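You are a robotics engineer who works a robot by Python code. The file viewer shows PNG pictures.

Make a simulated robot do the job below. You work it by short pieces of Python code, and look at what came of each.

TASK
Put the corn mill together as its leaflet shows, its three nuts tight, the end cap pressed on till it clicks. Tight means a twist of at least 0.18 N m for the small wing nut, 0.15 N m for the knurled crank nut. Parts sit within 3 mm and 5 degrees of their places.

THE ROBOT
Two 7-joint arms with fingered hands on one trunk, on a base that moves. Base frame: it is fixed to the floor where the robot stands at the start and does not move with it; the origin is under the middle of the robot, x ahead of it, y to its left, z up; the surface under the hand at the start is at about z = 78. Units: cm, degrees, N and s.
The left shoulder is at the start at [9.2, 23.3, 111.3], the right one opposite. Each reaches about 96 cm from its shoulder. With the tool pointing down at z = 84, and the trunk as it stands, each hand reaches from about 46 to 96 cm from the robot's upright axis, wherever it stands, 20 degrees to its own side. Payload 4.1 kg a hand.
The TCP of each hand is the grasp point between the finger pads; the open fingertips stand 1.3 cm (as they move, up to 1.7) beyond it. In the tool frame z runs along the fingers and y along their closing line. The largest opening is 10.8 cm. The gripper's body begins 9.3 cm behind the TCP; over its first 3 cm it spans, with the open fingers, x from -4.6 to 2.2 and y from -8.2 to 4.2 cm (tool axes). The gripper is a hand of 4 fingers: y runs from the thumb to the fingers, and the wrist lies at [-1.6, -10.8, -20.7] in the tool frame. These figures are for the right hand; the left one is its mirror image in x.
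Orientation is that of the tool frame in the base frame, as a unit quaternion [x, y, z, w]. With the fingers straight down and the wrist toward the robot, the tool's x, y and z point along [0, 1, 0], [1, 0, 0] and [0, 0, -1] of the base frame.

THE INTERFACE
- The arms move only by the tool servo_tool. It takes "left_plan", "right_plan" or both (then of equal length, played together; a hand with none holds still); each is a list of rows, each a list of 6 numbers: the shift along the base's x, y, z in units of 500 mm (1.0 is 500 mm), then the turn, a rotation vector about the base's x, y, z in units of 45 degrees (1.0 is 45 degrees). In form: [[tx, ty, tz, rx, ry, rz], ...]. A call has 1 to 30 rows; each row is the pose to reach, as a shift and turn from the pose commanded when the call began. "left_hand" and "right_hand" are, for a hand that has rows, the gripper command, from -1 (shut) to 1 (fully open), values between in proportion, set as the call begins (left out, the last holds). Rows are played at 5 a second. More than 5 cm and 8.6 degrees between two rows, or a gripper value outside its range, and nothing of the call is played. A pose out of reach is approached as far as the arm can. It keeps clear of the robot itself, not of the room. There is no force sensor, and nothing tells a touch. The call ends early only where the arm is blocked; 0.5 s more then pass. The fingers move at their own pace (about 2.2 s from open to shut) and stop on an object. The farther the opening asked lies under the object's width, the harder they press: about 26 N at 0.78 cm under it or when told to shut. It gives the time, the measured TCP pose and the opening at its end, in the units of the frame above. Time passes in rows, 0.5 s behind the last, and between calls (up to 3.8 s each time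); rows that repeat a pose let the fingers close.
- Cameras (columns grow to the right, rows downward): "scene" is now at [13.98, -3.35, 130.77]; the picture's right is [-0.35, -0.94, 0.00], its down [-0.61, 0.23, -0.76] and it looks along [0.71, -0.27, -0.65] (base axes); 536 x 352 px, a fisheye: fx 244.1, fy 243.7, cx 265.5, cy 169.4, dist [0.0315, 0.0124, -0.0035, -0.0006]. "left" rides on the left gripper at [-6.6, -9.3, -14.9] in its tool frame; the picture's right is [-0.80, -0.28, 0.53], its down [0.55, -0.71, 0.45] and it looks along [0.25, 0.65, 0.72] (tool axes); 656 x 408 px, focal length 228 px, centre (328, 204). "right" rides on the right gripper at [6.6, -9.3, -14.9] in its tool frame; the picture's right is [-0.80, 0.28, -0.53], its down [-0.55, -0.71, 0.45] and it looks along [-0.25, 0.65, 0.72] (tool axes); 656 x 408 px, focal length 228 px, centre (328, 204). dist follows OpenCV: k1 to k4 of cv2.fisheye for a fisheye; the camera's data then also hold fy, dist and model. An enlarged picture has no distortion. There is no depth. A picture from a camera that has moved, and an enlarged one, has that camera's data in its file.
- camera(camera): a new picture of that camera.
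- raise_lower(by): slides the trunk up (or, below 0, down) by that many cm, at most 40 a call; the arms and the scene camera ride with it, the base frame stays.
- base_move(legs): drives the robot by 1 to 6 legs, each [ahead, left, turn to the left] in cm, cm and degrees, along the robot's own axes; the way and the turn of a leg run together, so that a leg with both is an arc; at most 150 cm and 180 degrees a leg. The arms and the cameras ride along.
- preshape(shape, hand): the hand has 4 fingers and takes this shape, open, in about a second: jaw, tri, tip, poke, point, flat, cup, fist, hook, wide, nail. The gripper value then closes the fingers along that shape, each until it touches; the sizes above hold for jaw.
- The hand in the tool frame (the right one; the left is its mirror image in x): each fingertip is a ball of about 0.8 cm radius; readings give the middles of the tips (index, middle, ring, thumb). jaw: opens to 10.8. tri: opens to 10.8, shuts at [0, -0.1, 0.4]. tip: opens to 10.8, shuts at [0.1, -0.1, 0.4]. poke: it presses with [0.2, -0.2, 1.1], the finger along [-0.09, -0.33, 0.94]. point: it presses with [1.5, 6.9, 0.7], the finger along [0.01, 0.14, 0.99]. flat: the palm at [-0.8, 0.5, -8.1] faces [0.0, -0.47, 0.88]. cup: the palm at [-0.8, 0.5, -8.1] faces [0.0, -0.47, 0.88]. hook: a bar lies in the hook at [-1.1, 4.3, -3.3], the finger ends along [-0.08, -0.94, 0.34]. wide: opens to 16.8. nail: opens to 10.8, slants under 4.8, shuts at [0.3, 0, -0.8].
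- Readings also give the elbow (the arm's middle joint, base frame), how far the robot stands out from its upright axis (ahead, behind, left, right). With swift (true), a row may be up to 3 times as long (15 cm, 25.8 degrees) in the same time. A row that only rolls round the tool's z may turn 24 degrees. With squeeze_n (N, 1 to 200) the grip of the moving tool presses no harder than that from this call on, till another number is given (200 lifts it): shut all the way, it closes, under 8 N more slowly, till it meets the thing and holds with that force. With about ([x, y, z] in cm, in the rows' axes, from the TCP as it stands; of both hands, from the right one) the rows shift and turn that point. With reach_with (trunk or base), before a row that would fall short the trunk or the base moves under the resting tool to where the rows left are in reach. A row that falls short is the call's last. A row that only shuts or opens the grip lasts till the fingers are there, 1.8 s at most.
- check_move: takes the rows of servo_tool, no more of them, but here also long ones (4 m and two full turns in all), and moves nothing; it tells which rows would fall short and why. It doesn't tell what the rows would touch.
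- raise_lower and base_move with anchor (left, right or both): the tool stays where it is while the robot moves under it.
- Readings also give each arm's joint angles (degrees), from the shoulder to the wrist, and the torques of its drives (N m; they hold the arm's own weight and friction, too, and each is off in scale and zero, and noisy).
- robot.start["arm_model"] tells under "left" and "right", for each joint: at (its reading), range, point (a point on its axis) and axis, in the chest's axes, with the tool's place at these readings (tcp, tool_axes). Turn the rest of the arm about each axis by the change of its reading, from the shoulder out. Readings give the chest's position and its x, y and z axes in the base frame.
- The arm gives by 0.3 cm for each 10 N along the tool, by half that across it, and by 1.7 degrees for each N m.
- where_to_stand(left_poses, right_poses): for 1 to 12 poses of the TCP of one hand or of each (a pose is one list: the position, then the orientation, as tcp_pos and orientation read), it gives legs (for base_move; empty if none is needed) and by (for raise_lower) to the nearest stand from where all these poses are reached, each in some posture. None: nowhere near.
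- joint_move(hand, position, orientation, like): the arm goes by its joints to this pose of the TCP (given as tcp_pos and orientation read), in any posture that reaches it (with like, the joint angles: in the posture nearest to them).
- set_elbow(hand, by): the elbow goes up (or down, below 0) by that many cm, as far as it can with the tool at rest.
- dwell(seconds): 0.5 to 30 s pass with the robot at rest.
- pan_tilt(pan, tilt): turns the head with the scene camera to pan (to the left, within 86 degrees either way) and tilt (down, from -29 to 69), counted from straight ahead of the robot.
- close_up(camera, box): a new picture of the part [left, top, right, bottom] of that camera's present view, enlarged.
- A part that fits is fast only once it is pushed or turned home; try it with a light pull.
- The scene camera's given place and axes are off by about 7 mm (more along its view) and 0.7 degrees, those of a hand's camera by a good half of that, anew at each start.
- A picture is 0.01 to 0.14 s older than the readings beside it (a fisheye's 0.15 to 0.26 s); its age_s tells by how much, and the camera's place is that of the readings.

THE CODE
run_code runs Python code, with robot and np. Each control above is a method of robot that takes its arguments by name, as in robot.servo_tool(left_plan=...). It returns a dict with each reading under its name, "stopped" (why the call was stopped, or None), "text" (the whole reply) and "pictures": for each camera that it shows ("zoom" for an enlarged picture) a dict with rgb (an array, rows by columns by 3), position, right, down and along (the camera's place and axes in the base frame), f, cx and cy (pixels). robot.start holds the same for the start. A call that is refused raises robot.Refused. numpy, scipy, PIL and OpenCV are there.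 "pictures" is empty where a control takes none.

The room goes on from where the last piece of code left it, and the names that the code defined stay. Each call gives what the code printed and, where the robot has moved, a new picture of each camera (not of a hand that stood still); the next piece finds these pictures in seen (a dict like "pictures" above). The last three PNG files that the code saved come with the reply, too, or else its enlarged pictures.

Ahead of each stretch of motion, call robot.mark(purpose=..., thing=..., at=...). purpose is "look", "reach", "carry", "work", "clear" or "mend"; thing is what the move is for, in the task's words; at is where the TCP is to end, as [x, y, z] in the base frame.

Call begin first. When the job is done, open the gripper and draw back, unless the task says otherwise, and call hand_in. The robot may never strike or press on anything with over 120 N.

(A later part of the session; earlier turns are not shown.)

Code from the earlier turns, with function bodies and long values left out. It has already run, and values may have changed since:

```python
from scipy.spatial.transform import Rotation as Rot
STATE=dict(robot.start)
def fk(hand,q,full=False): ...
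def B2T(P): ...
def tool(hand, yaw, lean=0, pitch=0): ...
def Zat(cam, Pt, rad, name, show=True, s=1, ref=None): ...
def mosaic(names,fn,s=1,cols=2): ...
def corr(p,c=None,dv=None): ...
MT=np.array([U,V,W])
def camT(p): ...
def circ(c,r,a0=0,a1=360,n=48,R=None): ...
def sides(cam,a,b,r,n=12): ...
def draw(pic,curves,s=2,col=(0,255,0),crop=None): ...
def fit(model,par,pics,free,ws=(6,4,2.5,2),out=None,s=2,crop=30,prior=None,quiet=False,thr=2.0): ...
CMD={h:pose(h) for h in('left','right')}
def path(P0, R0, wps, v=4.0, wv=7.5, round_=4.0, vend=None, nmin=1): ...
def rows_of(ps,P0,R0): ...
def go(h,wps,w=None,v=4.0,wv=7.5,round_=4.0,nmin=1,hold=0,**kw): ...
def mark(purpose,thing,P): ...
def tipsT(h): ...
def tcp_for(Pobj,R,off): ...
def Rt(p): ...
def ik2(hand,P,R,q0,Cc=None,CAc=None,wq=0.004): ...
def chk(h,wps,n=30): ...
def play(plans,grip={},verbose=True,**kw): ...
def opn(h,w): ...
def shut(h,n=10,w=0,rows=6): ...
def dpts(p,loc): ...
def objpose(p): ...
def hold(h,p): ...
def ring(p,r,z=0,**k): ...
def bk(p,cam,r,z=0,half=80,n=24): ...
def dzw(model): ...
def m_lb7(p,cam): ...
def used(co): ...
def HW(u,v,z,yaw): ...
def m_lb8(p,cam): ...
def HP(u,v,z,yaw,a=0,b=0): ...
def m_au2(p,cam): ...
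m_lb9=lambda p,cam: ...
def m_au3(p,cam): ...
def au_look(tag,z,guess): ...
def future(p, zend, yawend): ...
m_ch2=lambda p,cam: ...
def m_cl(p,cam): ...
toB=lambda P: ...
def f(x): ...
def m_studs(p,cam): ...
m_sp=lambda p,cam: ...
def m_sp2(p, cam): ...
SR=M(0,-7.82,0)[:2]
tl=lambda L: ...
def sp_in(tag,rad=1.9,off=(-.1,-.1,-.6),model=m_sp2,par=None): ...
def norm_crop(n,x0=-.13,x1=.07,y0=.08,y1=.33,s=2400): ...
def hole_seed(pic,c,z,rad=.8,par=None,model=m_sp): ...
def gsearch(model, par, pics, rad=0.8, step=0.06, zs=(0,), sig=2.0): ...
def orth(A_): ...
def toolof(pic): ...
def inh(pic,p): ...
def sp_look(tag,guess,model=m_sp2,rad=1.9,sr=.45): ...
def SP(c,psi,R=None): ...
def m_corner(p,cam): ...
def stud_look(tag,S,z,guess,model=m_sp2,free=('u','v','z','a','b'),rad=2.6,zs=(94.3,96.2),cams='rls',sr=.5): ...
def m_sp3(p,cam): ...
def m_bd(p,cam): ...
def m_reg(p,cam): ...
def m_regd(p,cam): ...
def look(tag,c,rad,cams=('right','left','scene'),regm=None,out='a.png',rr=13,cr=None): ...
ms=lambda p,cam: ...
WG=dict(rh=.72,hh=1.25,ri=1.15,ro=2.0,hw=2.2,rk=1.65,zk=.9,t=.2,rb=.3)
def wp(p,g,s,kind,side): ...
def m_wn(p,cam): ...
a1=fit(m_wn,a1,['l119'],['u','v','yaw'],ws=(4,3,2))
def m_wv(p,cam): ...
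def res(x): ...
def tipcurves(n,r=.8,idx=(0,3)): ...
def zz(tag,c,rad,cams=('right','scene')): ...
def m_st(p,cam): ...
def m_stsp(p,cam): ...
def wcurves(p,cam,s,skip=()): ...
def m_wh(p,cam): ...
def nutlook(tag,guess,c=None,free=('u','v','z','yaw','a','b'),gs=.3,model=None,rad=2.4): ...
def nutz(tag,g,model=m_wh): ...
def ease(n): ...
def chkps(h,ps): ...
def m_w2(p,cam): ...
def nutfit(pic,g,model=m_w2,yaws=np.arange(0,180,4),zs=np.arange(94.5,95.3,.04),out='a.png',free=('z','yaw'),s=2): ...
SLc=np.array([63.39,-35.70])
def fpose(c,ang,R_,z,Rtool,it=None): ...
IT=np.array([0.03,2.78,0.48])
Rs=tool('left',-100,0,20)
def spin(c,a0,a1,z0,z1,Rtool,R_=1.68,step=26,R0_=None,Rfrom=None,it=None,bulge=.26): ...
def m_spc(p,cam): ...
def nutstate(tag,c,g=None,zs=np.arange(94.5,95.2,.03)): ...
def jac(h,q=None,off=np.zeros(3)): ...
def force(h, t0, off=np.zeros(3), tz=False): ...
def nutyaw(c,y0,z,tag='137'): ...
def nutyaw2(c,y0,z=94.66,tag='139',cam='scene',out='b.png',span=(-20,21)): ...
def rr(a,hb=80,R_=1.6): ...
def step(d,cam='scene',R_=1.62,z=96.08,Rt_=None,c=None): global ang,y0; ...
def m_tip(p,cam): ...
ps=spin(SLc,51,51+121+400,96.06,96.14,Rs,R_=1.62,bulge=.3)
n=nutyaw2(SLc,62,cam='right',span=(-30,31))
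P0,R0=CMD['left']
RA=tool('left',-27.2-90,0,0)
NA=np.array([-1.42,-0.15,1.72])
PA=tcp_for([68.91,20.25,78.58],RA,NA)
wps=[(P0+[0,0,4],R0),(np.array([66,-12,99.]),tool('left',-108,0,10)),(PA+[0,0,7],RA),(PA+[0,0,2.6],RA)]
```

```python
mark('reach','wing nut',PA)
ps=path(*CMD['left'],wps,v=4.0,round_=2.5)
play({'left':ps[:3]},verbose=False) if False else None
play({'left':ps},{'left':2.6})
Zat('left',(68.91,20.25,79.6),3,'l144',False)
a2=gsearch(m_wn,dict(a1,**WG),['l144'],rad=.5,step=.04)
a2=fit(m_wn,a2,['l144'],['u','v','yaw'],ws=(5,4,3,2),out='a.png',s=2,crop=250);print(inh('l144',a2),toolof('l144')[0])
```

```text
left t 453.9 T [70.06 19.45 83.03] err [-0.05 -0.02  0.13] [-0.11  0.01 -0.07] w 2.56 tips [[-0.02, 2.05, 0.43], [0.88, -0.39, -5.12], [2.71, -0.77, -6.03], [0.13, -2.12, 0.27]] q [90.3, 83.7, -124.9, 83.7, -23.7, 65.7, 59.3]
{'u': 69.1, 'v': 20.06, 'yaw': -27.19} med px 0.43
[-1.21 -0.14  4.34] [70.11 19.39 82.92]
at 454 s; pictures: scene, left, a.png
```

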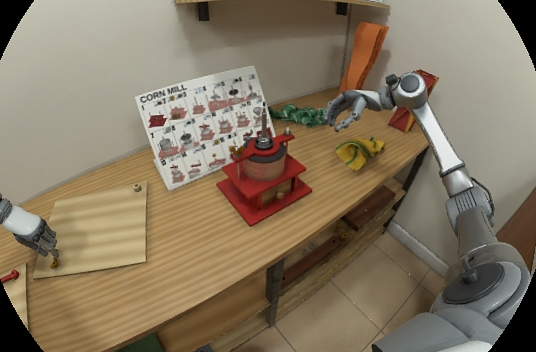

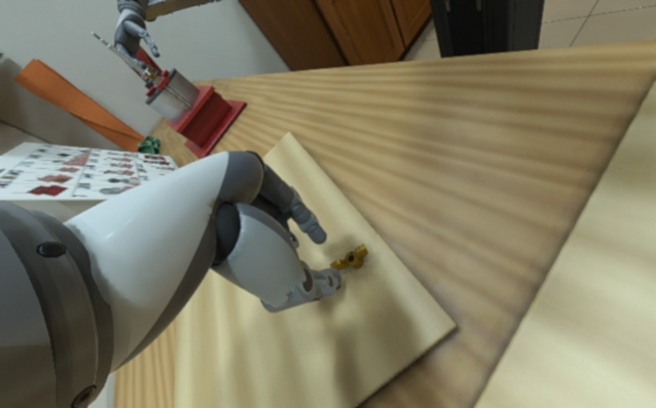

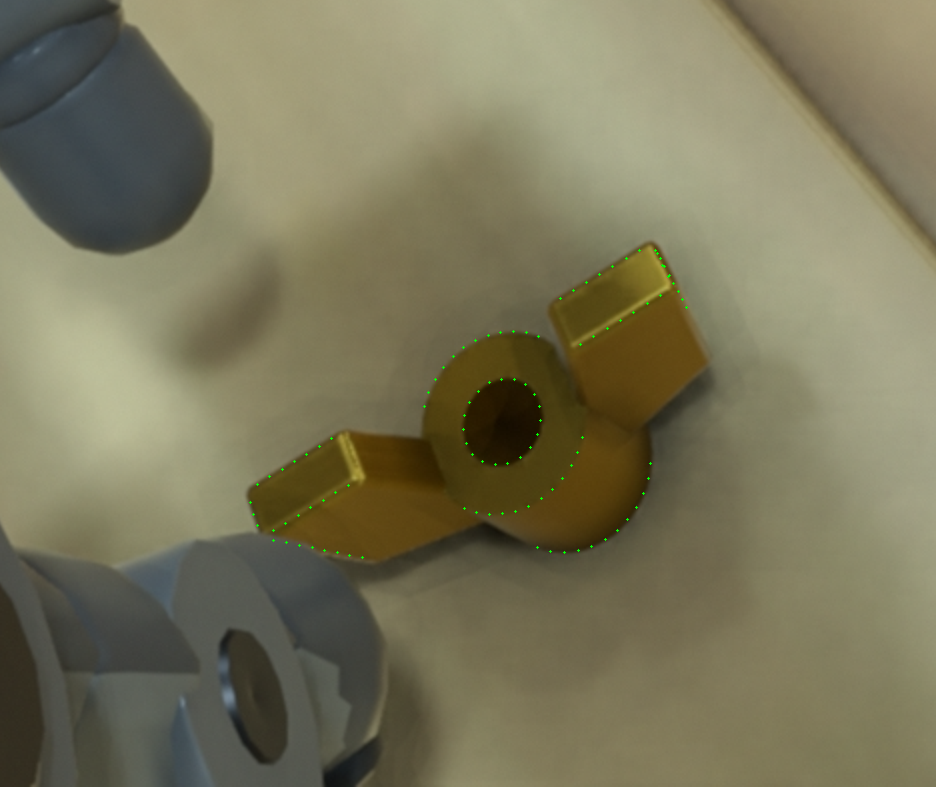

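```python
P0,R0=CMD['left']
P1=P0+MT@(R0@np.array([0.28,-0.02,2.60]))
go('left',[(P1+[0,0,1.2],R0),(P1,R0)],v=.8,round_=.5)
Zat('left',(69.1,20.06,79.6),2.6,'l145',False)
a3=fit(m_wn,gsearch(m_wn,a2,['l145'],rad=.3,step=.04),['l145'],['u','v','yaw'],ws=(5,4,3,2));ih=inh('l145',a3);print(ih)
if abs(ih[0]+1.5)<.16 and abs(ih[1]+.12)<.2:
    shut('left',20,rows=6)
    mark('carry','wing nut',[SR[0],SR[1],99])
    go('left',[(P1+[0,0,1.6],R0)],v=.7)
    Zat('left',(69.1,20.06,81.2),2.6,'l146',False);mosaic(['l145','l146'],'a.png')
```

```text
left t 455.4 T [70.19 19.37 80.27] err [-0.17  0.02 -0.03] [-0.11  0.01 -0.07] w 2.56 tips [[-0.02, 2.05, 0.43], [0.88, -0.39, -5.12], [2.71, -0.77, -6.03], [0.13, -2.12, 0.27]] q [86.9, 81.7, -124.3, 82.3, -22.6, 63.8, 57.2]
{'u': 68.97, 'v': 20.16, 'yaw': -26.17} med px 0.26
[-1.56 -0.17  1.63]
left t 457.9 T [70.19 19.38 80.27] err [-0.17  0.03 -0.03] [-0.11  0.01 -0.07] w 0.01 tips [[-0.21, 0.52, 0.47], [0.93, -0.24, -6.25], [2.67, -0.58, -6.95], [-0.09, -1.02, 0.29]] q [86.9, 81.7, -124.3, 82.4, -22.6, 63.8, 57.2]
left t 459.4 T [70.43 19.33 81.75] err [ 0.06 -0.03 -0.15] [-0.11  0.01 -0.07] w 0.01 tips [[-0.21, 0.52, 0.47], [0.91, -0.25, -6.36], [2.7, -0.38, -7.15], [-0.09, -1.02, 0.29]] q [88.5, 82.7, -124.1, 82.7, -23.4, 65.1, 58.6]
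at 459 s; pictures: scene, left, a.png
```

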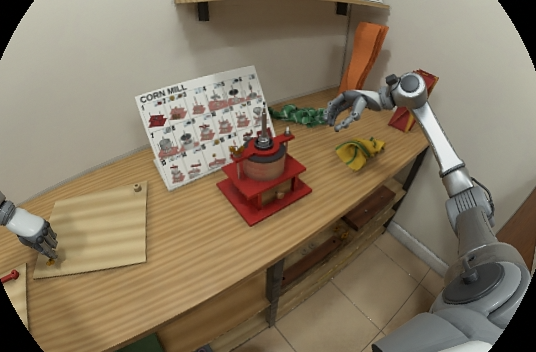

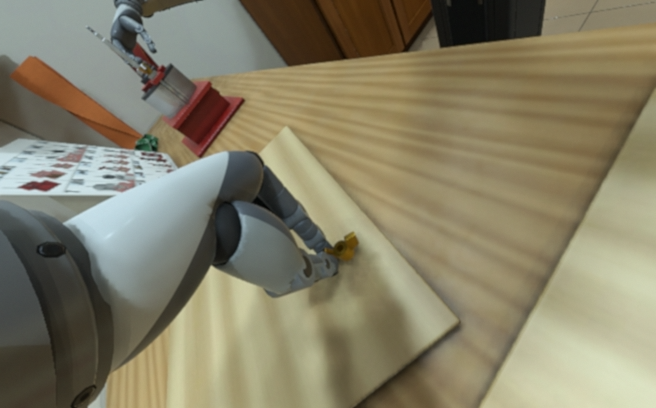

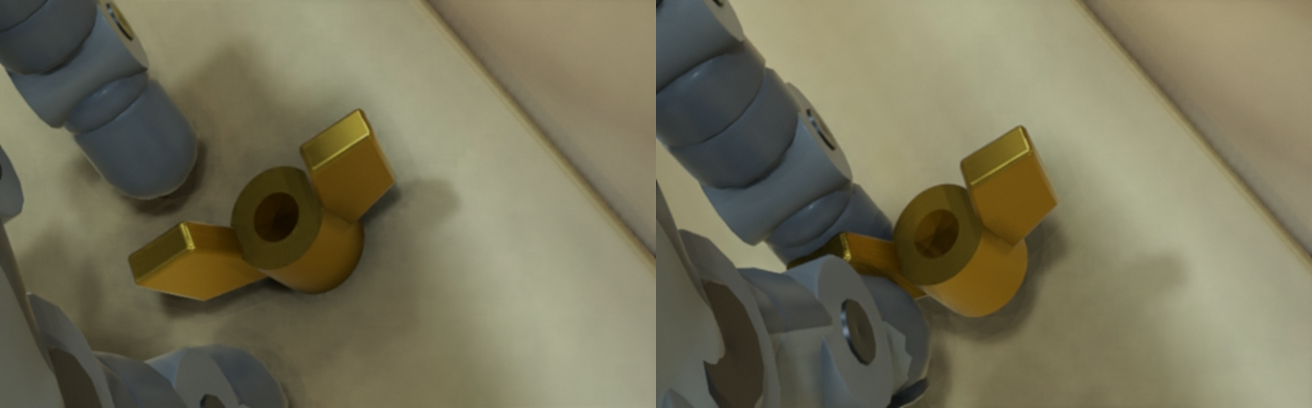

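```python
def m_wm(p,cam):
    # free wing on the -x side, hub top, hole and hub foot
    g=WG;R=Rt(p);q0=p.get('ref',p);c=Rt(q0).T@(cam-np.array([q0['u'],q0['v'],q0['z']]));az=np.degrees(np.arctan2(c[1],c[0]))
    top=dpts(p,[[0,0,g['hh']]])[0];bot=dpts(p,[[0,0,0]])[0];sg=np.sign(c[1])
    return wcurves(p,cam,-1)+[circ(top,g['rb'],0,360,20,R),circ(top,g['rh'],-sg*30,-sg*130,10,R),circ(top,g['rh'],sg*40,sg*140,10,R),circ(bot,g['rh'],sg*70,sg*160,12,R)]
g=dict(a3,z=78.58+1.55,a=0,b=0);g['ref']=dict(g)
g=gsearch(m_wm,g,['l146'],rad=.5,step=.04)
a4=fit(m_wm,g,['l146'],['u','v','z','yaw','a','b'],ws=(5,4,3,2),out='a.png',s=2,crop=100,prior=dict(z=(80.1,.1)))
Pt,Rtl=toolof('l146');Pn,Rn=objpose(a4);H=(Rtl.T@((Pn-Pt)@MT),Rtl.T@Rn);print(H[0],np.degrees(Rot.from_matrix(H[1]).as_euler('zyx')))
SRc=np.array([63.64,-51.30])
Ph,Rh=HP(SRc[0],SRc[1],97.8,72)
P0,R0=CMD['left']
wps=[(P0+[0,-1,7],R0),(np.array([65,-22,108.]),tool('left',-50)),(np.array([63.8,-38,109.2]),Rh),(np.array([Ph[0],Ph[1]-.5,109.0]),Rh),(Ph,Rh)]
print(Ph);chk('left',wps)
```

```text
{'u': 69.18, 'v': 20.35, 'z': 80.11, 'yaw': -29.54, 'a': 5.69, 'b': -1.19} med px 0.24
[-1.59 -0.36  1.61] [  -2.15    1.68 -174.28]
[ 64.25 -49.87  99.48]
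11 rows: left hand would fall short: row 7, 8, 9, 10, 11 (row 7: joint 3, 7 at its end (1 is at the shoulder); short by 7.1 cm and 17.0 degrees; another posture of the arm reaches the last pose; with reach_with the robot looks for a place from which the rows are in reach)
at 459 s; pictures: scene, a.png
```

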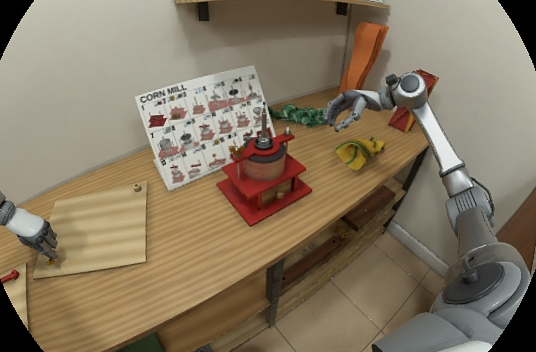

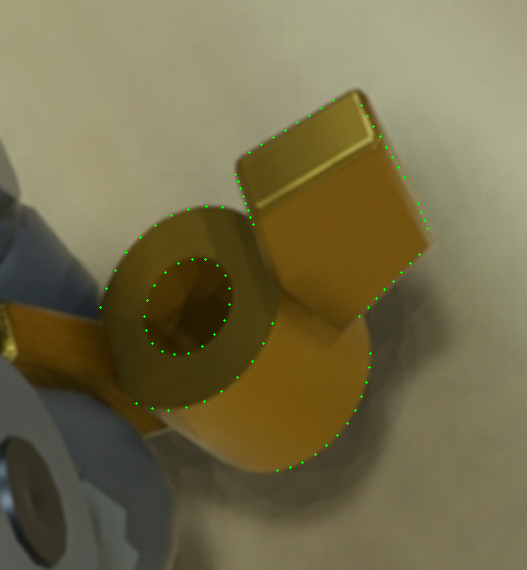

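```python
for mid in ([(np.array([65,-18,102.]),tool('left',-105)),(np.array([63.8,-32,106]),tool('left',-70)),(np.array([63.8,-38,109.2]),tool('left',-45))],
            [(np.array([66,6,96.]),tool('left',-40)),(np.array([65,-22,107.]),tool('left',-20)),(np.array([63.8,-38,109.2]),Rh)],
            [(np.array([66,-10,99.]),tool('left',-100,0,10)),(np.array([64,-28,105]),tool('left',-60,0,10)),(np.array([63.8,-38,109.2]),tool('left',-30))]):
    wps=[(P0+[0,-1,7],R0)]+mid+[(np.array([Ph[0],Ph[1]-.5,109.0]),Rh),(Ph,Rh)]
    ps=path(P0,R0,wps,v=4.0,round_=3);print(len(ps));chk('left',wps)
    if len(ps)<=30: chkps('left',ps)
```

```text
28
12 rows: left hand would fall short: row 10, 11, 12 (row 10: joint 3, 7 at its end (1 is at the shoulder); short by 6.2 cm and 16.0 degrees; another posture of the arm reaches the last pose; with reach_with the robot looks for a place from which the rows are in reach)
28 rows: left hand would fall short: row 21, 22, 23, 24, 25, 26, 27, 28 (row 21: joint 3, 7 at its end (1 is at the shoulder); short by 1.2 cm and 5.0 degrees; another posture of the arm reaches the last pose; with reach_with the robot looks for a place from which the rows are in reach)
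31
14 rows: left hand would fall short: row 5, 6, 7, 8, 9, 10, 11, 12, 13, 14 (row 5: joint 3, 7 at its end (1 is at the shoulder); short by 1.6 cm and 8.0 degrees; another posture of the arm reaches the last pose; with reach_with the robot looks for a place from which the rows are in reach)
27
13 rows: left hand would fall short: row 11 (row 11: the arm would meet the robot's body; short by 0.6 cm and 1.0 degrees; another posture of the arm reaches the last pose; with reach_with the robot looks for a place from which the rows are in reach)
27 rows: left hand would fall short: row 19, 20, 21, 22, 23, 24, 25, 26, 27 (row 19: joint 3, 7 at its end (1 is at the shoulder); short by 1.6 cm and 6.0 degrees; another posture of the arm reaches the last pose; with reach_with the robot looks for a place from which the rows are in reach)
at 459 s; pictures: scene
```

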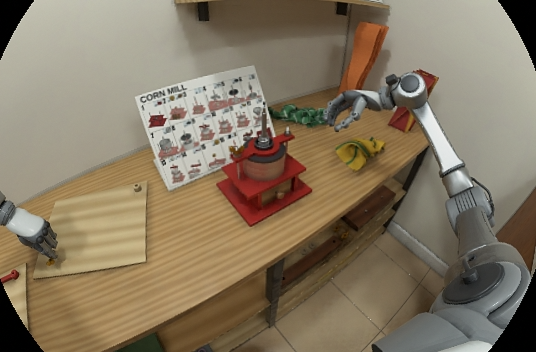

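```python
def fkT(h,q):
    CA=np.array(STATE['chest axes']).T;p,r=fk(h,q);return B2T(np.array(STATE['chest position'])+CA@p),CA@r
def jpath(h,qa,qb,n=8): return [fkT(h,np.array(qa)+(np.array(qb)-np.array(qa))*t) for t in np.linspace(0,1,n+1)[1:-1]]
qa,e=ik2('left',P0+[0,-1,7],R0,STATE['left_joint angles']);print(qa.round(),e)
for Pb,seed in ((np.array([63.8,-36,109.2]),[120,15,-102,85,80,-72,105]),(np.array([63.8,-36,109.2]),[120,25,-115,85,60,-65,115])):
    qb,e=ik2('left',Pb,Rh,seed);print(qb.round(),e)
    mid=jpath('left',qa,qb,7);print([p.round() for p,_ in mid])
    wps=[(P0+[0,-1,7],R0)]+mid+[(Pb,Rh),(np.array([Ph[0],Ph[1]-.5,109.0]),Rh),(Ph,Rh)]
    ps=path(P0,R0,wps,v=4.4,round_=3,wv=8);print(len(ps));chkps('left',ps)
```

```text
[  96.   85. -123.   84.  -26.   71.   65.] 0.000634552643904282
[127.  29. -96. 102.  82. -72. 101.] 0.0011843683823173016
[array([78.,  3., 96.]), array([ 82., -10., 104.]), array([ 83., -21., 111.]), array([ 82., -29., 115.]), array([ 78., -34., 116.]), array([ 72., -37., 113.])]
29
29 rows: left hand would fall short: row 25 (row 25: the arm would meet the robot's body; short by 3.2 cm and 0.0 degrees; another posture of the arm reaches the last pose; with reach_with the robot looks for a place from which the rows are in reach)
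[130.  29. -99. 102.  83. -69. 102.] 0.0019128147591397752
[array([78.,  3., 96.]), array([ 82., -10., 104.]), array([ 83., -21., 112.]), array([ 82., -29., 115.]), array([ 78., -34., 116.]), array([ 72., -37., 113.])]
29
29 rows: left hand would fall short: row 25 (row 25: the arm would meet the robot's body; short by 3.2 cm and 0.0 degrees; another posture of the arm reaches the last pose; with reach_with the robot looks for a place from which the rows are in reach)
at 459 s; pictures: scene
```

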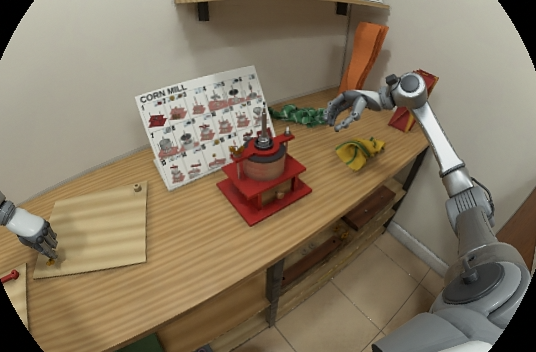

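```python
def okps(h,ps):
    r=robot.check_move(**{h+'_plan':rows_of(ps[:30],*CMD[h])});t=[x for x in r['text'].split('\n') if 'fingertips at' not in x]
    return 'every row is in reach' in r['text'],' '.join(t)[:170]
res_=[]
for ny in (65,72):
  Ph,Rh=HP(SRc[0],SRc[1],97.8,ny)
  for (va,za,ya,pa),(vb,zb,yb,pb) in [((-12,97,-108,12),(-28,101,-75,18)),((-10,97,-100,25),(-26,103,-60,20)),((-5,96,-95,30),(-24,104,-50,15)),((-14,98,-110,20),(-28,100,-60,0)),((0,95,-90,20),(-22,103,-45,20)),((-12,97,-100,0),(-28,99,-40,0))]:
    wps=[(P0+[0,-1,6],R0),(np.array([68,va,za]),tool('left',ya,0,pa)),(np.array([66,vb,zb]),tool('left',yb,0,pb)),(np.array([65,-38,108.8]),tool('left',-35)),(np.array([Ph[0]+.5,Ph[1]-.5,108.7]),tool('left',-28)),(Ph,Rh)]
    ps=path(P0,R0,wps,v=4.6,round_=3,wv=8.3);ok,t=okps('left',ps);print(ny,va,len(ps),ok,t if not ok else '');res_.append((ok,wps))
```

```text
65 -12 25 False left hand would fall short: row 19, 20, 21, 22, 23, 24, 25 (row 19: joint 3, 7 at its end (1 is at the shoulder); short by 2.5 cm and 10.0 degrees; another posture of the
65 -10 24 True 
65 -5 23 True 
65 -14 25 False left hand would fall short: row 19, 20, 21, 22, 23, 24, 25 (row 19: joint 3, 7 at its end (1 is at the shoulder); short by 4.3 cm and 9.0 degrees; another posture of the 
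65 0 22 False left hand would fall short: row 19 (row 19: the arm would meet the robot's body; short by 2.3 cm and 2.0 degrees; another posture of the arm reaches the last pose; with r
65 -12 26 False left hand would fall short: row 22 (row 22: the arm would meet the robot's body; short by 0.8 cm and 0.0 degrees; another posture of the arm reaches the last pose; with r
72 -12 25 False left hand would fall short: row 19, 20, 21, 22, 23, 24, 25 (row 19: joint 3, 7 at its end (1 is at the shoulder); short by 2.5 cm and 10.0 degrees; another posture of the
72 -10 24 True 
72 -5 23 True 
72 -14 25 False left hand would fall short: row 19, 20, 21, 22, 23, 24, 25 (row 19: joint 3, 7 at its end (1 is at the shoulder); short by 4.3 cm and 9.0 degrees; another posture of the 
72 0 22 False left hand would fall short: row 19 (row 19: the arm would meet the robot's body; short by 2.3 cm and 2.0 degrees; another posture of the arm reaches the last pose; with r
72 -12 26 False left hand would fall short: row 22 (row 22: the arm would meet the robot's body; short by 1.1 cm and 1.0 degrees; another posture of the arm reaches the last pose; with r
at 459 s; pictures: scene
```

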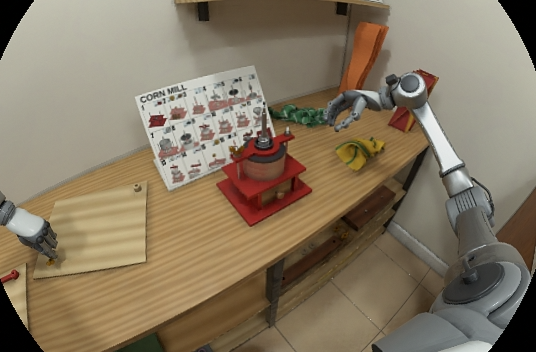

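```python
wps=res_[7][1];Ph,Rh=wps[-1]
ps=path(P0,R0,wps,v=4.2,round_=3,wv=7.8)
if okps('left',ps)[0]:
    mark('carry','wing nut',Ph);play({'left':ps+[ps[-1]]})
    look('147',(SRc[0],SRc[1]-.3,97.9),2.8,cams=('right','scene'))
else: print('no')
```

```text
no
at 459 s; pictures: scene
```

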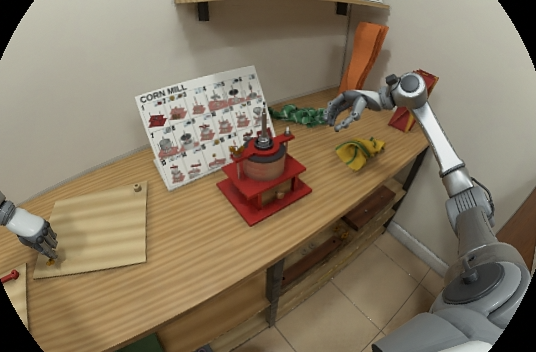

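```python
print(okps('left',ps))
res_=[]
for ny in (66,72):
 Ph,Rh=HP(SRc[0],SRc[1],97.8,ny)
 for (va,za,ya,pa),(vb,zb,yb,pb) in [((-10,97,-100,25),(-26,103,-60,20)),((-5,96,-95,30),(-24,104,-50,15)),((-8,96,-98,32),(-25,102,-55,25))]:
  for (uu,yy,pp_) in ((.5,-28,0),(2,-32,-6),(2,-40,-4)):
    wps=[(P0+[0,-1,6],R0),(np.array([68,va,za]),tool('left',ya,0,pa)),(np.array([66,vb,zb]),tool('left',yb,0,pb)),(np.array([64.5+uu,-38,108.6]),tool('left',yy-5,0,pp_+3)),(np.array([Ph[0]+uu,Ph[1]-1.0,108.4]),tool('left',yy,0,pp_)),(Ph+[.3,-.5,3],Rh),(Ph,Rh)]
    oks=[okps('left',path(P0,R0,wps,v=v_,round_=3,wv=w_)) for v_,w_ in((4.6,8.3),(4.2,7.8),(3.9,7.5))];print(ny,va,uu,yy,[o for o,_ in oks],[t[27:110] for o,t in oks if not o][:1]);res_.append(wps)
```

```text
(False, "left hand would fall short: row 22 (row 22: the arm would meet the robot's body; short by 1.0 cm and 1.0 degrees; another posture of the arm reaches the last pose; with r")
66 -10 0.5 -28 [True, True, False] [" row 24 (row 24: the arm would meet the robot's body; short by 0.8 cm and 1.0 degre"]
66 -10 2 -32 [False, False, False] [" row 20 (row 20: the arm would meet the robot's body; short by 1.1 cm and 1.0 degre"]
66 -10 2 -40 [False, False, False] [" row 20 (row 20: the arm would meet the robot's body; short by 0.9 cm and 1.0 degre"]
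66 -5 0.5 -28 [True, True, True] []
66 -5 2 -32 [True, True, False] [" row 22 (row 22: the arm would meet the robot's body; short by 2.1 cm and 1.0 degre"]
66 -5 2 -40 [True, True, True] []
66 -8 0.5 -28 [True, True, True] []
66 -8 2 -32 [True, True, True] []
66 -8 2 -40 [True, True, True] []
72 -10 0.5 -28 [False, False, False] [" row 21 (row 21: the arm would meet the robot's body; short by 1.0 cm and 1.0 degre"]
72 -10 2 -32 [False, False, False] [" row 21 (row 21: the arm would meet the robot's body; short by 2.9 cm and 2.0 degre"]
72 -10 2 -40 [False, False, False] [" row 21 (row 21: the arm would meet the robot's body; short by 1.4 cm and 6.0 degre"]
72 -5 0.5 -28 [True, False, False] [" row 22 (row 22: the arm would meet the robot's body; short by 0.7 cm and 1.0 degre"]
72 -5 2 -32 [True, True, True] []
72 -5 2 -40 [False, False, False] [" row 23 (row 23: the arm would meet the robot's body; short by 1.9 cm and 8.0 degre"]
72 -8 0.5 -28 [True, True, True] []
72 -8 2 -32 [True, True, True] []
72 -8 2 -40 [True, True, True] []
at 459 s; pictures: scene
```

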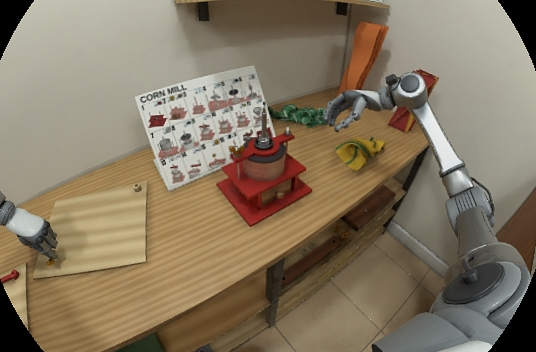

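```python
wps=res_[15];Ph,Rh=wps[-1]
ps=path(P0,R0,wps,v=4.2,round_=3,wv=7.8)
mark('carry','wing nut',Ph);play({'left':ps+[ps[-1]]})
look('147',(SRc[0],SRc[1]-.3,97.9),2.8,cams=('right','scene'))
```

```text
left t 465.9 T [ 64.17 -49.85  99.44] err [-0.09  0.02 -0.04] [-0.1   0.12  0.1 ] w 0.01 tips [[-0.27, 0.39, 0.41], [0.91, -0.25, -6.36], [2.7, -0.38, -7.15], [-0.09, -1.02, 0.29]] q [125.4, 4.5, -104.8, 76.1, 84.5, -63.6, 100.9]
r147 [-0.01 -0.07  0.    0.01  0.26 -0.03] s147 [-0.19 -0.04 -0.08 -0.05  0.06  0.03]
at 466 s; pictures: scene, left, a.png
```

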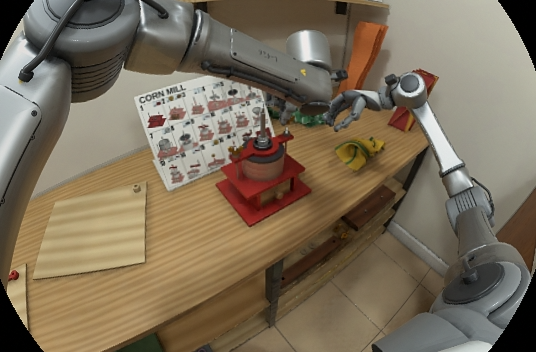

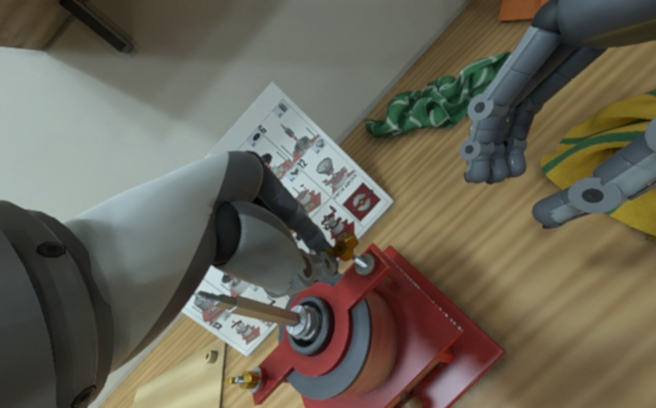

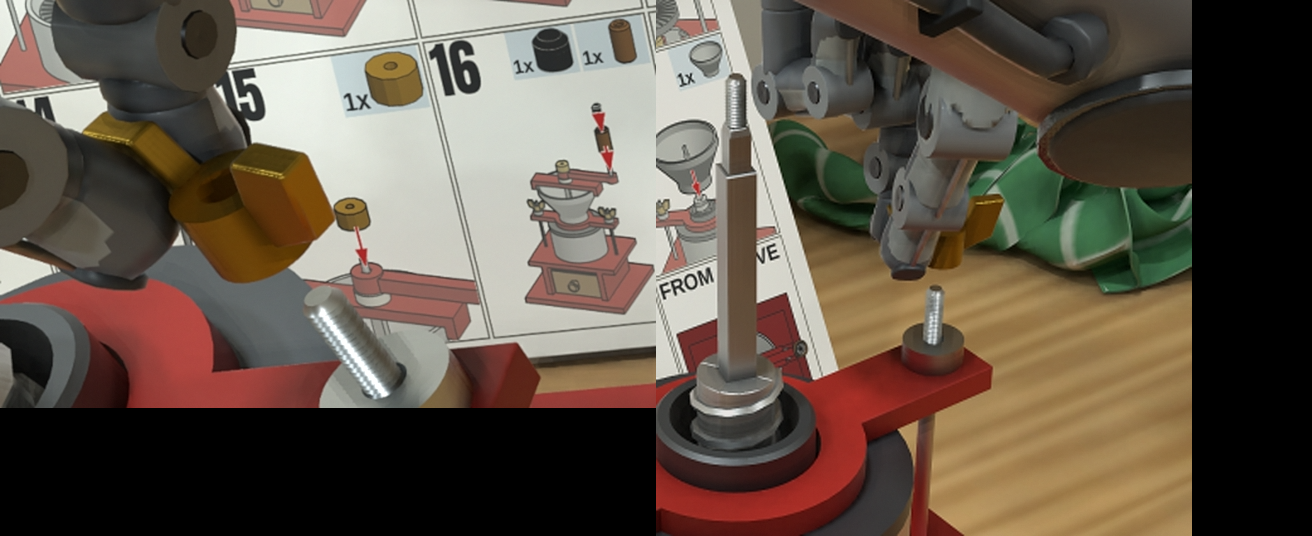

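```python
def m_wr(p,cam):
    g=WG;R=Rt(p);q0=p.get('ref',p);c=Rt(q0).T@(cam-np.array([q0['u'],q0['v'],q0['z']]));az=np.degrees(np.arctan2(c[1],c[0]))
    top=dpts(p,[[0,0,g['hh']]])[0];bot=dpts(p,[[0,0,0]])[0];sd=sides(cam,bot,top,g['rh'],8)
    if cam[2]>122: return wcurves(p,cam,-1,skip=(0,))+[circ(bot,g['rh'],az-10,az+80,10,R)]
    return wcurves(p,cam,-1,skip=(0,3))+[circ(top,g['rb'],az-180,az+10,10,R),circ(top,g['rh'],az-130,az-10,10,R),circ(bot,g['rh'],az-80,az+40,12,R),sd[0]]
g=dict(u=SRc[0],v=SRc[1],z=97.8,yaw=72,a=0,b=0,dz=0);g['ref']=dict(g);pp=['r147','s147']
g=gsearch(dzw(m_wr),g,pp,rad=.4,step=.04,zs=np.arange(-.3,.31,.08))
a5=fit(dzw(m_wr),g,pp,['u','v','z','yaw','a','b'],ws=(6,4,3,2,2),prior=dict(a=(0,8),b=(0,8)))
def m_st2(p,cam):
    c=np.array([p['u'],p['v'],p['z']]);q=dict(u=p['u']+p.get('su',0),v=p['v']+p.get('sv',0),z=p['z']-p.get('h',2.02))
    if cam[2]>122: return [bk(dict(p,yaw=0),cam,.24,-.02,80,8),ring(q,1.0,0,n=30)]+sides(cam,c+[0,0,-.2],c+[0,0,-.9],.29,6)
    return [ring(dict(p,yaw=0),.205,0,n=16)]+sides(cam,c+[0,0,-.2],c+[0,0,-1.3],.285,10)
st=fit(dzw(m_st2),dict(u=63.62,v=-51.3,z=96.66,dz=0,su=0,sv=-.05,h=1.95),pp,['u','v','z','h','su','sv'],ws=(3,2,2),prior=dict(su=(0,.05),sv=(0,.05)))
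mosaic([draw(n,m_wr(a5,camT(corr(n)))+m_st2(st,camT(corr(n))),s_,crop=60) for n,s_ in zip(pp,(2,4))],'a.png')
```

```text
{'u': 63.52, 'v': -51.23, 'z': 97.84, 'yaw': 71.89, 'a': 2.0, 'b': -0.48} med px 0.27
{'u': 63.68, 'v': -51.28, 'z': 96.64, 'h': 1.87, 'su': -0.03, 'sv': -0.04} med px 0.21
at 466 s; pictures: a.png
```

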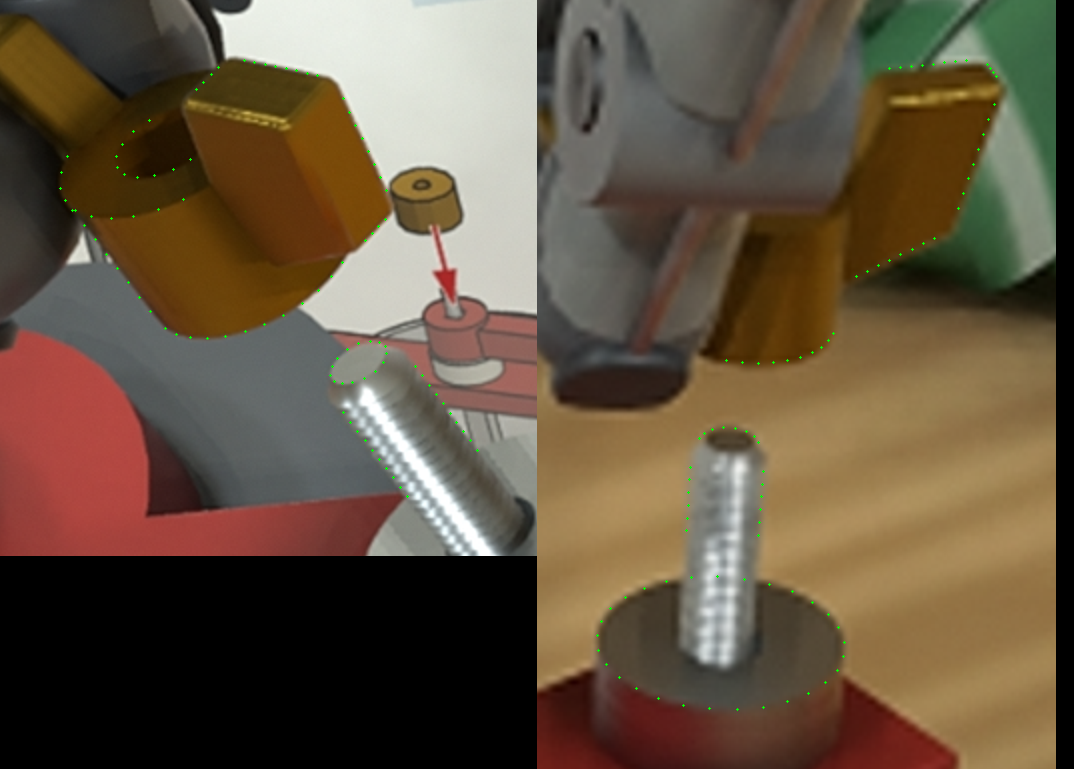

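```python
H=hold('left',a5);SRc=np.array([63.67,-51.29])
play({'left':[HP(SRc[0],SRc[1],z,72) for z in (97.65,97.35,97.05,96.85,96.85)]})
a6=nutlook('148',dict(a5,u=SRc[0],v=SRc[1],z=96.85,a=0,b=0),model=m_wr,gs=.2)
```

```text
left t 467.4 T [ 64.41 -49.87  98.36] err [ 0.   -0.   -0.08] [ 0.02 -0.04  0.05] w 0.01 tips [[-0.27, 0.39, 0.41], [0.91, -0.25, -6.36], [2.7, -0.38, -7.15], [-0.09, -1.02, 0.29]] q [124.2, 5.2, -105.4, 77.7, 82.2, -61.8, 103.9]
r148 [-0.01 -0.07 -0.01  0.    0.28 -0.  ] s148 [-0.21 -0.05 -0.09 -0.06  0.06  0.03] 
{'u': 63.73, 'v': -51.31, 'z': 96.78, 'yaw': 72.13, 'a': 0.02, 'b': -0.38} med px 0.24
at 467 s; pictures: scene, left, b.png, a.png
```

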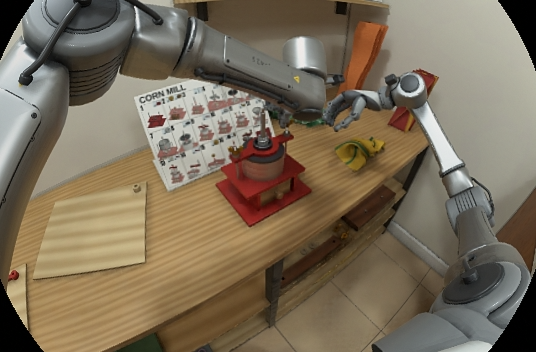

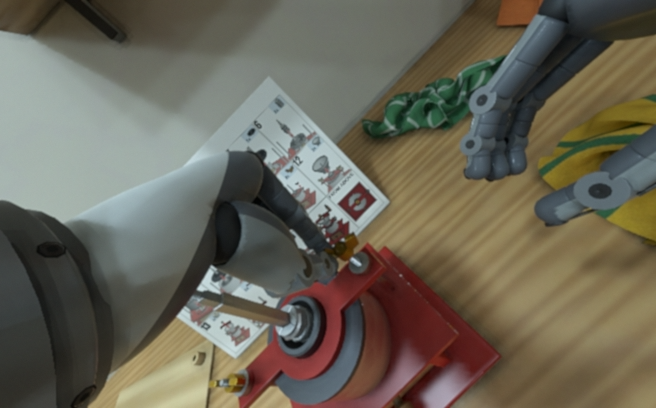

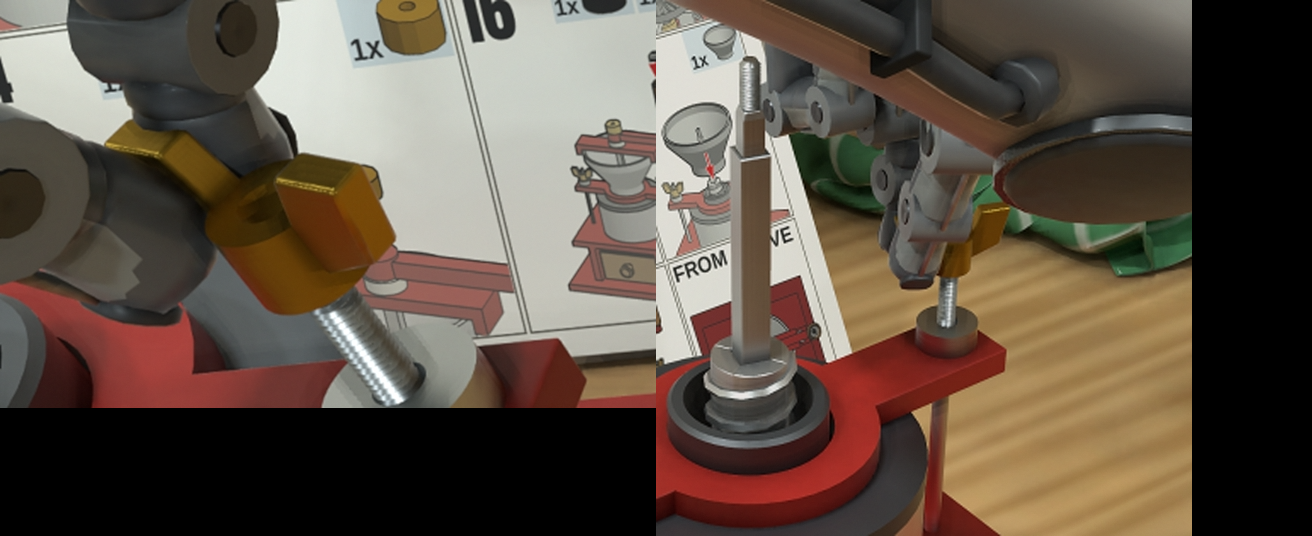

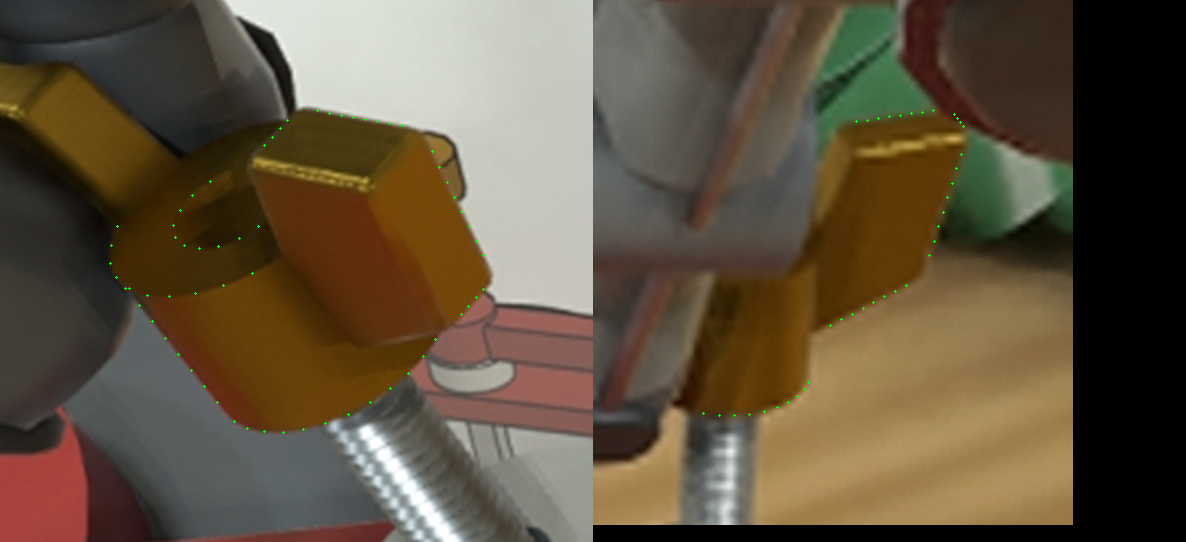

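```python
H=hold('left',a6);Tq=np.array(STATE['left_joint torques'])
play({'left':[HP(SRc[0],SRc[1],z,72) for z in (96.72,96.6,96.45,96.3,96.2)]});F=force('left',Tq);print(F)
g=nutz('149',dict(a6,u=SRc[0],v=SRc[1],z=96.25),m_wr)
if g['z']<96.4 and abs(F[2])<4:
    play({'left':[HP(SRc[0],SRc[1],z,72) for z in (96.0,95.7,95.4,95.15,94.98,94.9)]});print(force('left',Tq))
    a7=nutlook('150',dict(a6,u=SRc[0],v=SRc[1],z=95.07),model=m_wr,gs=.2)
```

```text
left t 468.9 T [ 64.3  -49.94  97.81] err [-0.07 -0.08 -0.04] [-0.3  -0.11  0.11] w 0.01 tips [[-0.27, 0.39, 0.41], [0.91, -0.25, -6.36], [2.7, -0.38, -7.15], [-0.09, -1.02, 0.29]] q [123.7, 5.1, -105.5, 78.1, 81.6, -61.5, 104.7]
[ 0.71 -0.41 -0.65]
{'z': 96.15, 'yaw': 69.46} med px 0.41
left t 470.6 T [ 64.38 -49.81  96.6 ] err [0.01 0.04 0.05] [-0.3  -0.11  0.11] w 0.01 tips [[-0.27, 0.39, 0.41], [0.91, -0.25, -6.36], [2.7, -0.38, -7.15], [-0.09, -1.02, 0.29]] q [122.8, 4.7, -106.0, 78.3, 80.4, -61.2, 105.8]
[-0.05 -0.89 -1.76]
r150 [ 0.01 -0.11  0.03  0.01  0.03  0.04] s150 [-0.19 -0.1  -0.11 -0.1   0.07  0.05] 
{'u': 63.66, 'v': -51.3, 'z': 95.04, 'yaw': 72.78, 'a': -0.64, 'b': -0.05} med px 0.24
at 471 s; pictures: scene, left, b.png, a.png
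```

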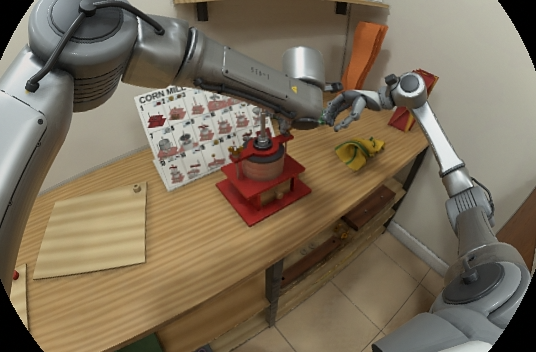

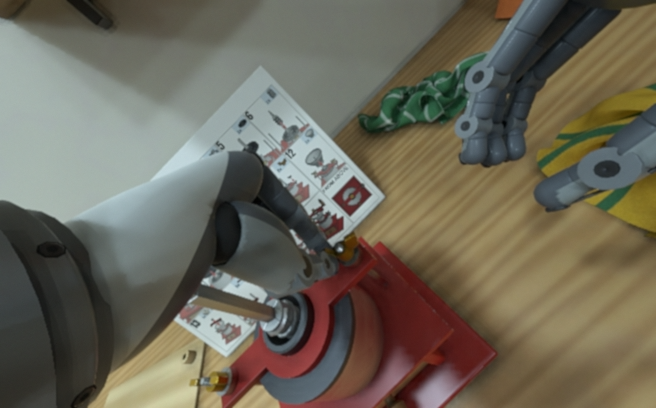

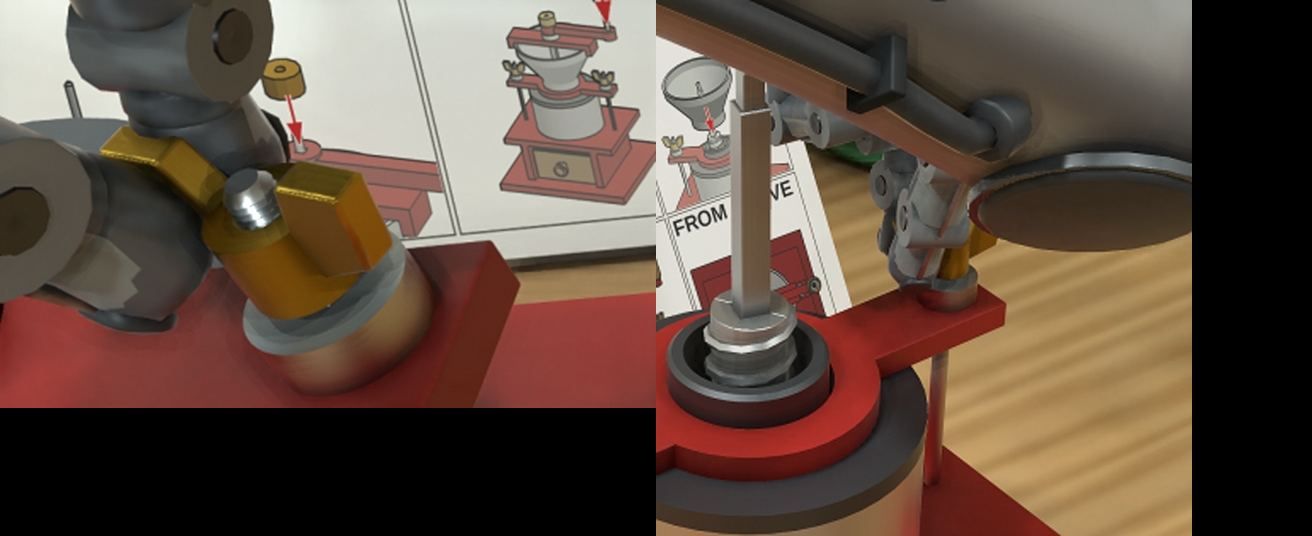

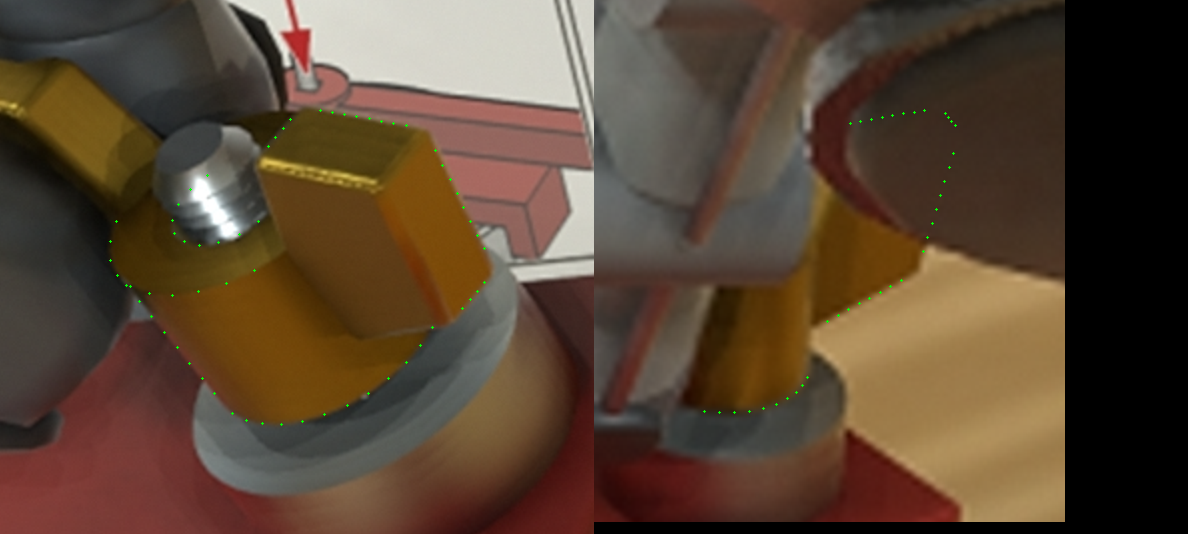

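```python
SRc=np.array([63.66,-51.30])
Rr=tool('left',-20,-8,17)
P0,R0=CMD['left'];t0=P0+MT@(R0@IT);print(t0,np.degrees(np.arctan2(*(t0[:2]-SRc)[::-1])),np.linalg.norm(t0[:2]-SRc))
a0=np.degrees(np.arctan2(*(t0[:2]-SRc)[::-1]));r0=np.linalg.norm(t0[:2]-SRc)
ps=spin(SRc,a0,-660,96.42,96.28,Rr,R_=1.64,R0_=r0,Rfrom=R0,bulge=.3,step=25)
print(len(ps),okps('left',ps))
```

```text
[ 67.08 -50.6   96.34] 11.603431603049984 3.490130412194377
29 (True, 'every row is in reach')
at 471 s; pictures: scene
```

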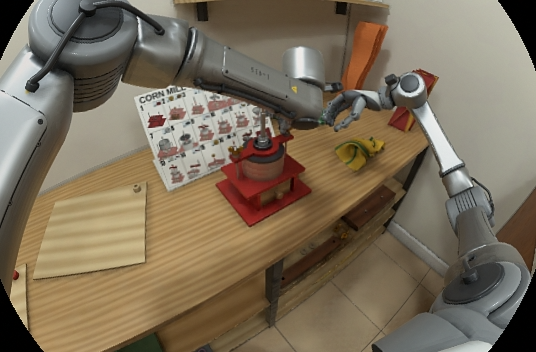

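```python
mark('work','wing nut',ps[-1][0])
opn('left',4.0)
play({'left':ps});ang=-660;print(STATE['left_joint torques'],tipsT('left')[0],force('left',Tq,IT))
look('151',(SRc[0],SRc[1],95.6),2.6,cams=('right','scene'))
n=nutfit('r151',dict(u=SRc[0],v=SRc[1],dz=0),out='b.png',zs=np.arange(94.6,95.2,.03))
```

```text
left t 472.7 T [ 64.36 -49.82  96.55] err [-0.01  0.04 -0.  ] [-0.3  -0.11  0.11] w 4.0 tips [[0.03, 2.85, 0.42], [1.03, -0.44, -5.08], [2.73, -0.77, -6.05], [0.22, -2.8, 0.26]] q [122.8, 4.7, -106.0, 78.5, 80.3, -61.1, 105.9]
left t 479.4 T [ 61.85 -48.98  95.9 ] err [ 0.04  0.04 -0.02] [ 0.06 -0.04 -0.04] w 3.99 tips [[0.14, 2.88, 0.34], [1.03, -0.44, -5.08], [2.73, -0.77, -6.05], [0.22, -2.8, 0.26]] q [111.5, 3.8, -94.2, 85.5, 55.6, -83.7, 106.1]
[21.04, 13.76, 7.39, -4.7, -1.97, -0.31, 0.34] [ 64.59 -49.78  96.44] [-4.76  0.81  2.61]
r151 [ 0.03 -0.11  0.02 -0.    0.09  0.14] s151 [-0.2  -0.16 -0.19 -0.17  0.07 -0.  ] 
{'z': 94.9, 'yaw': 17.68} med px 0.41
at 480 s; pictures: scene, left, a.png, b.png
```

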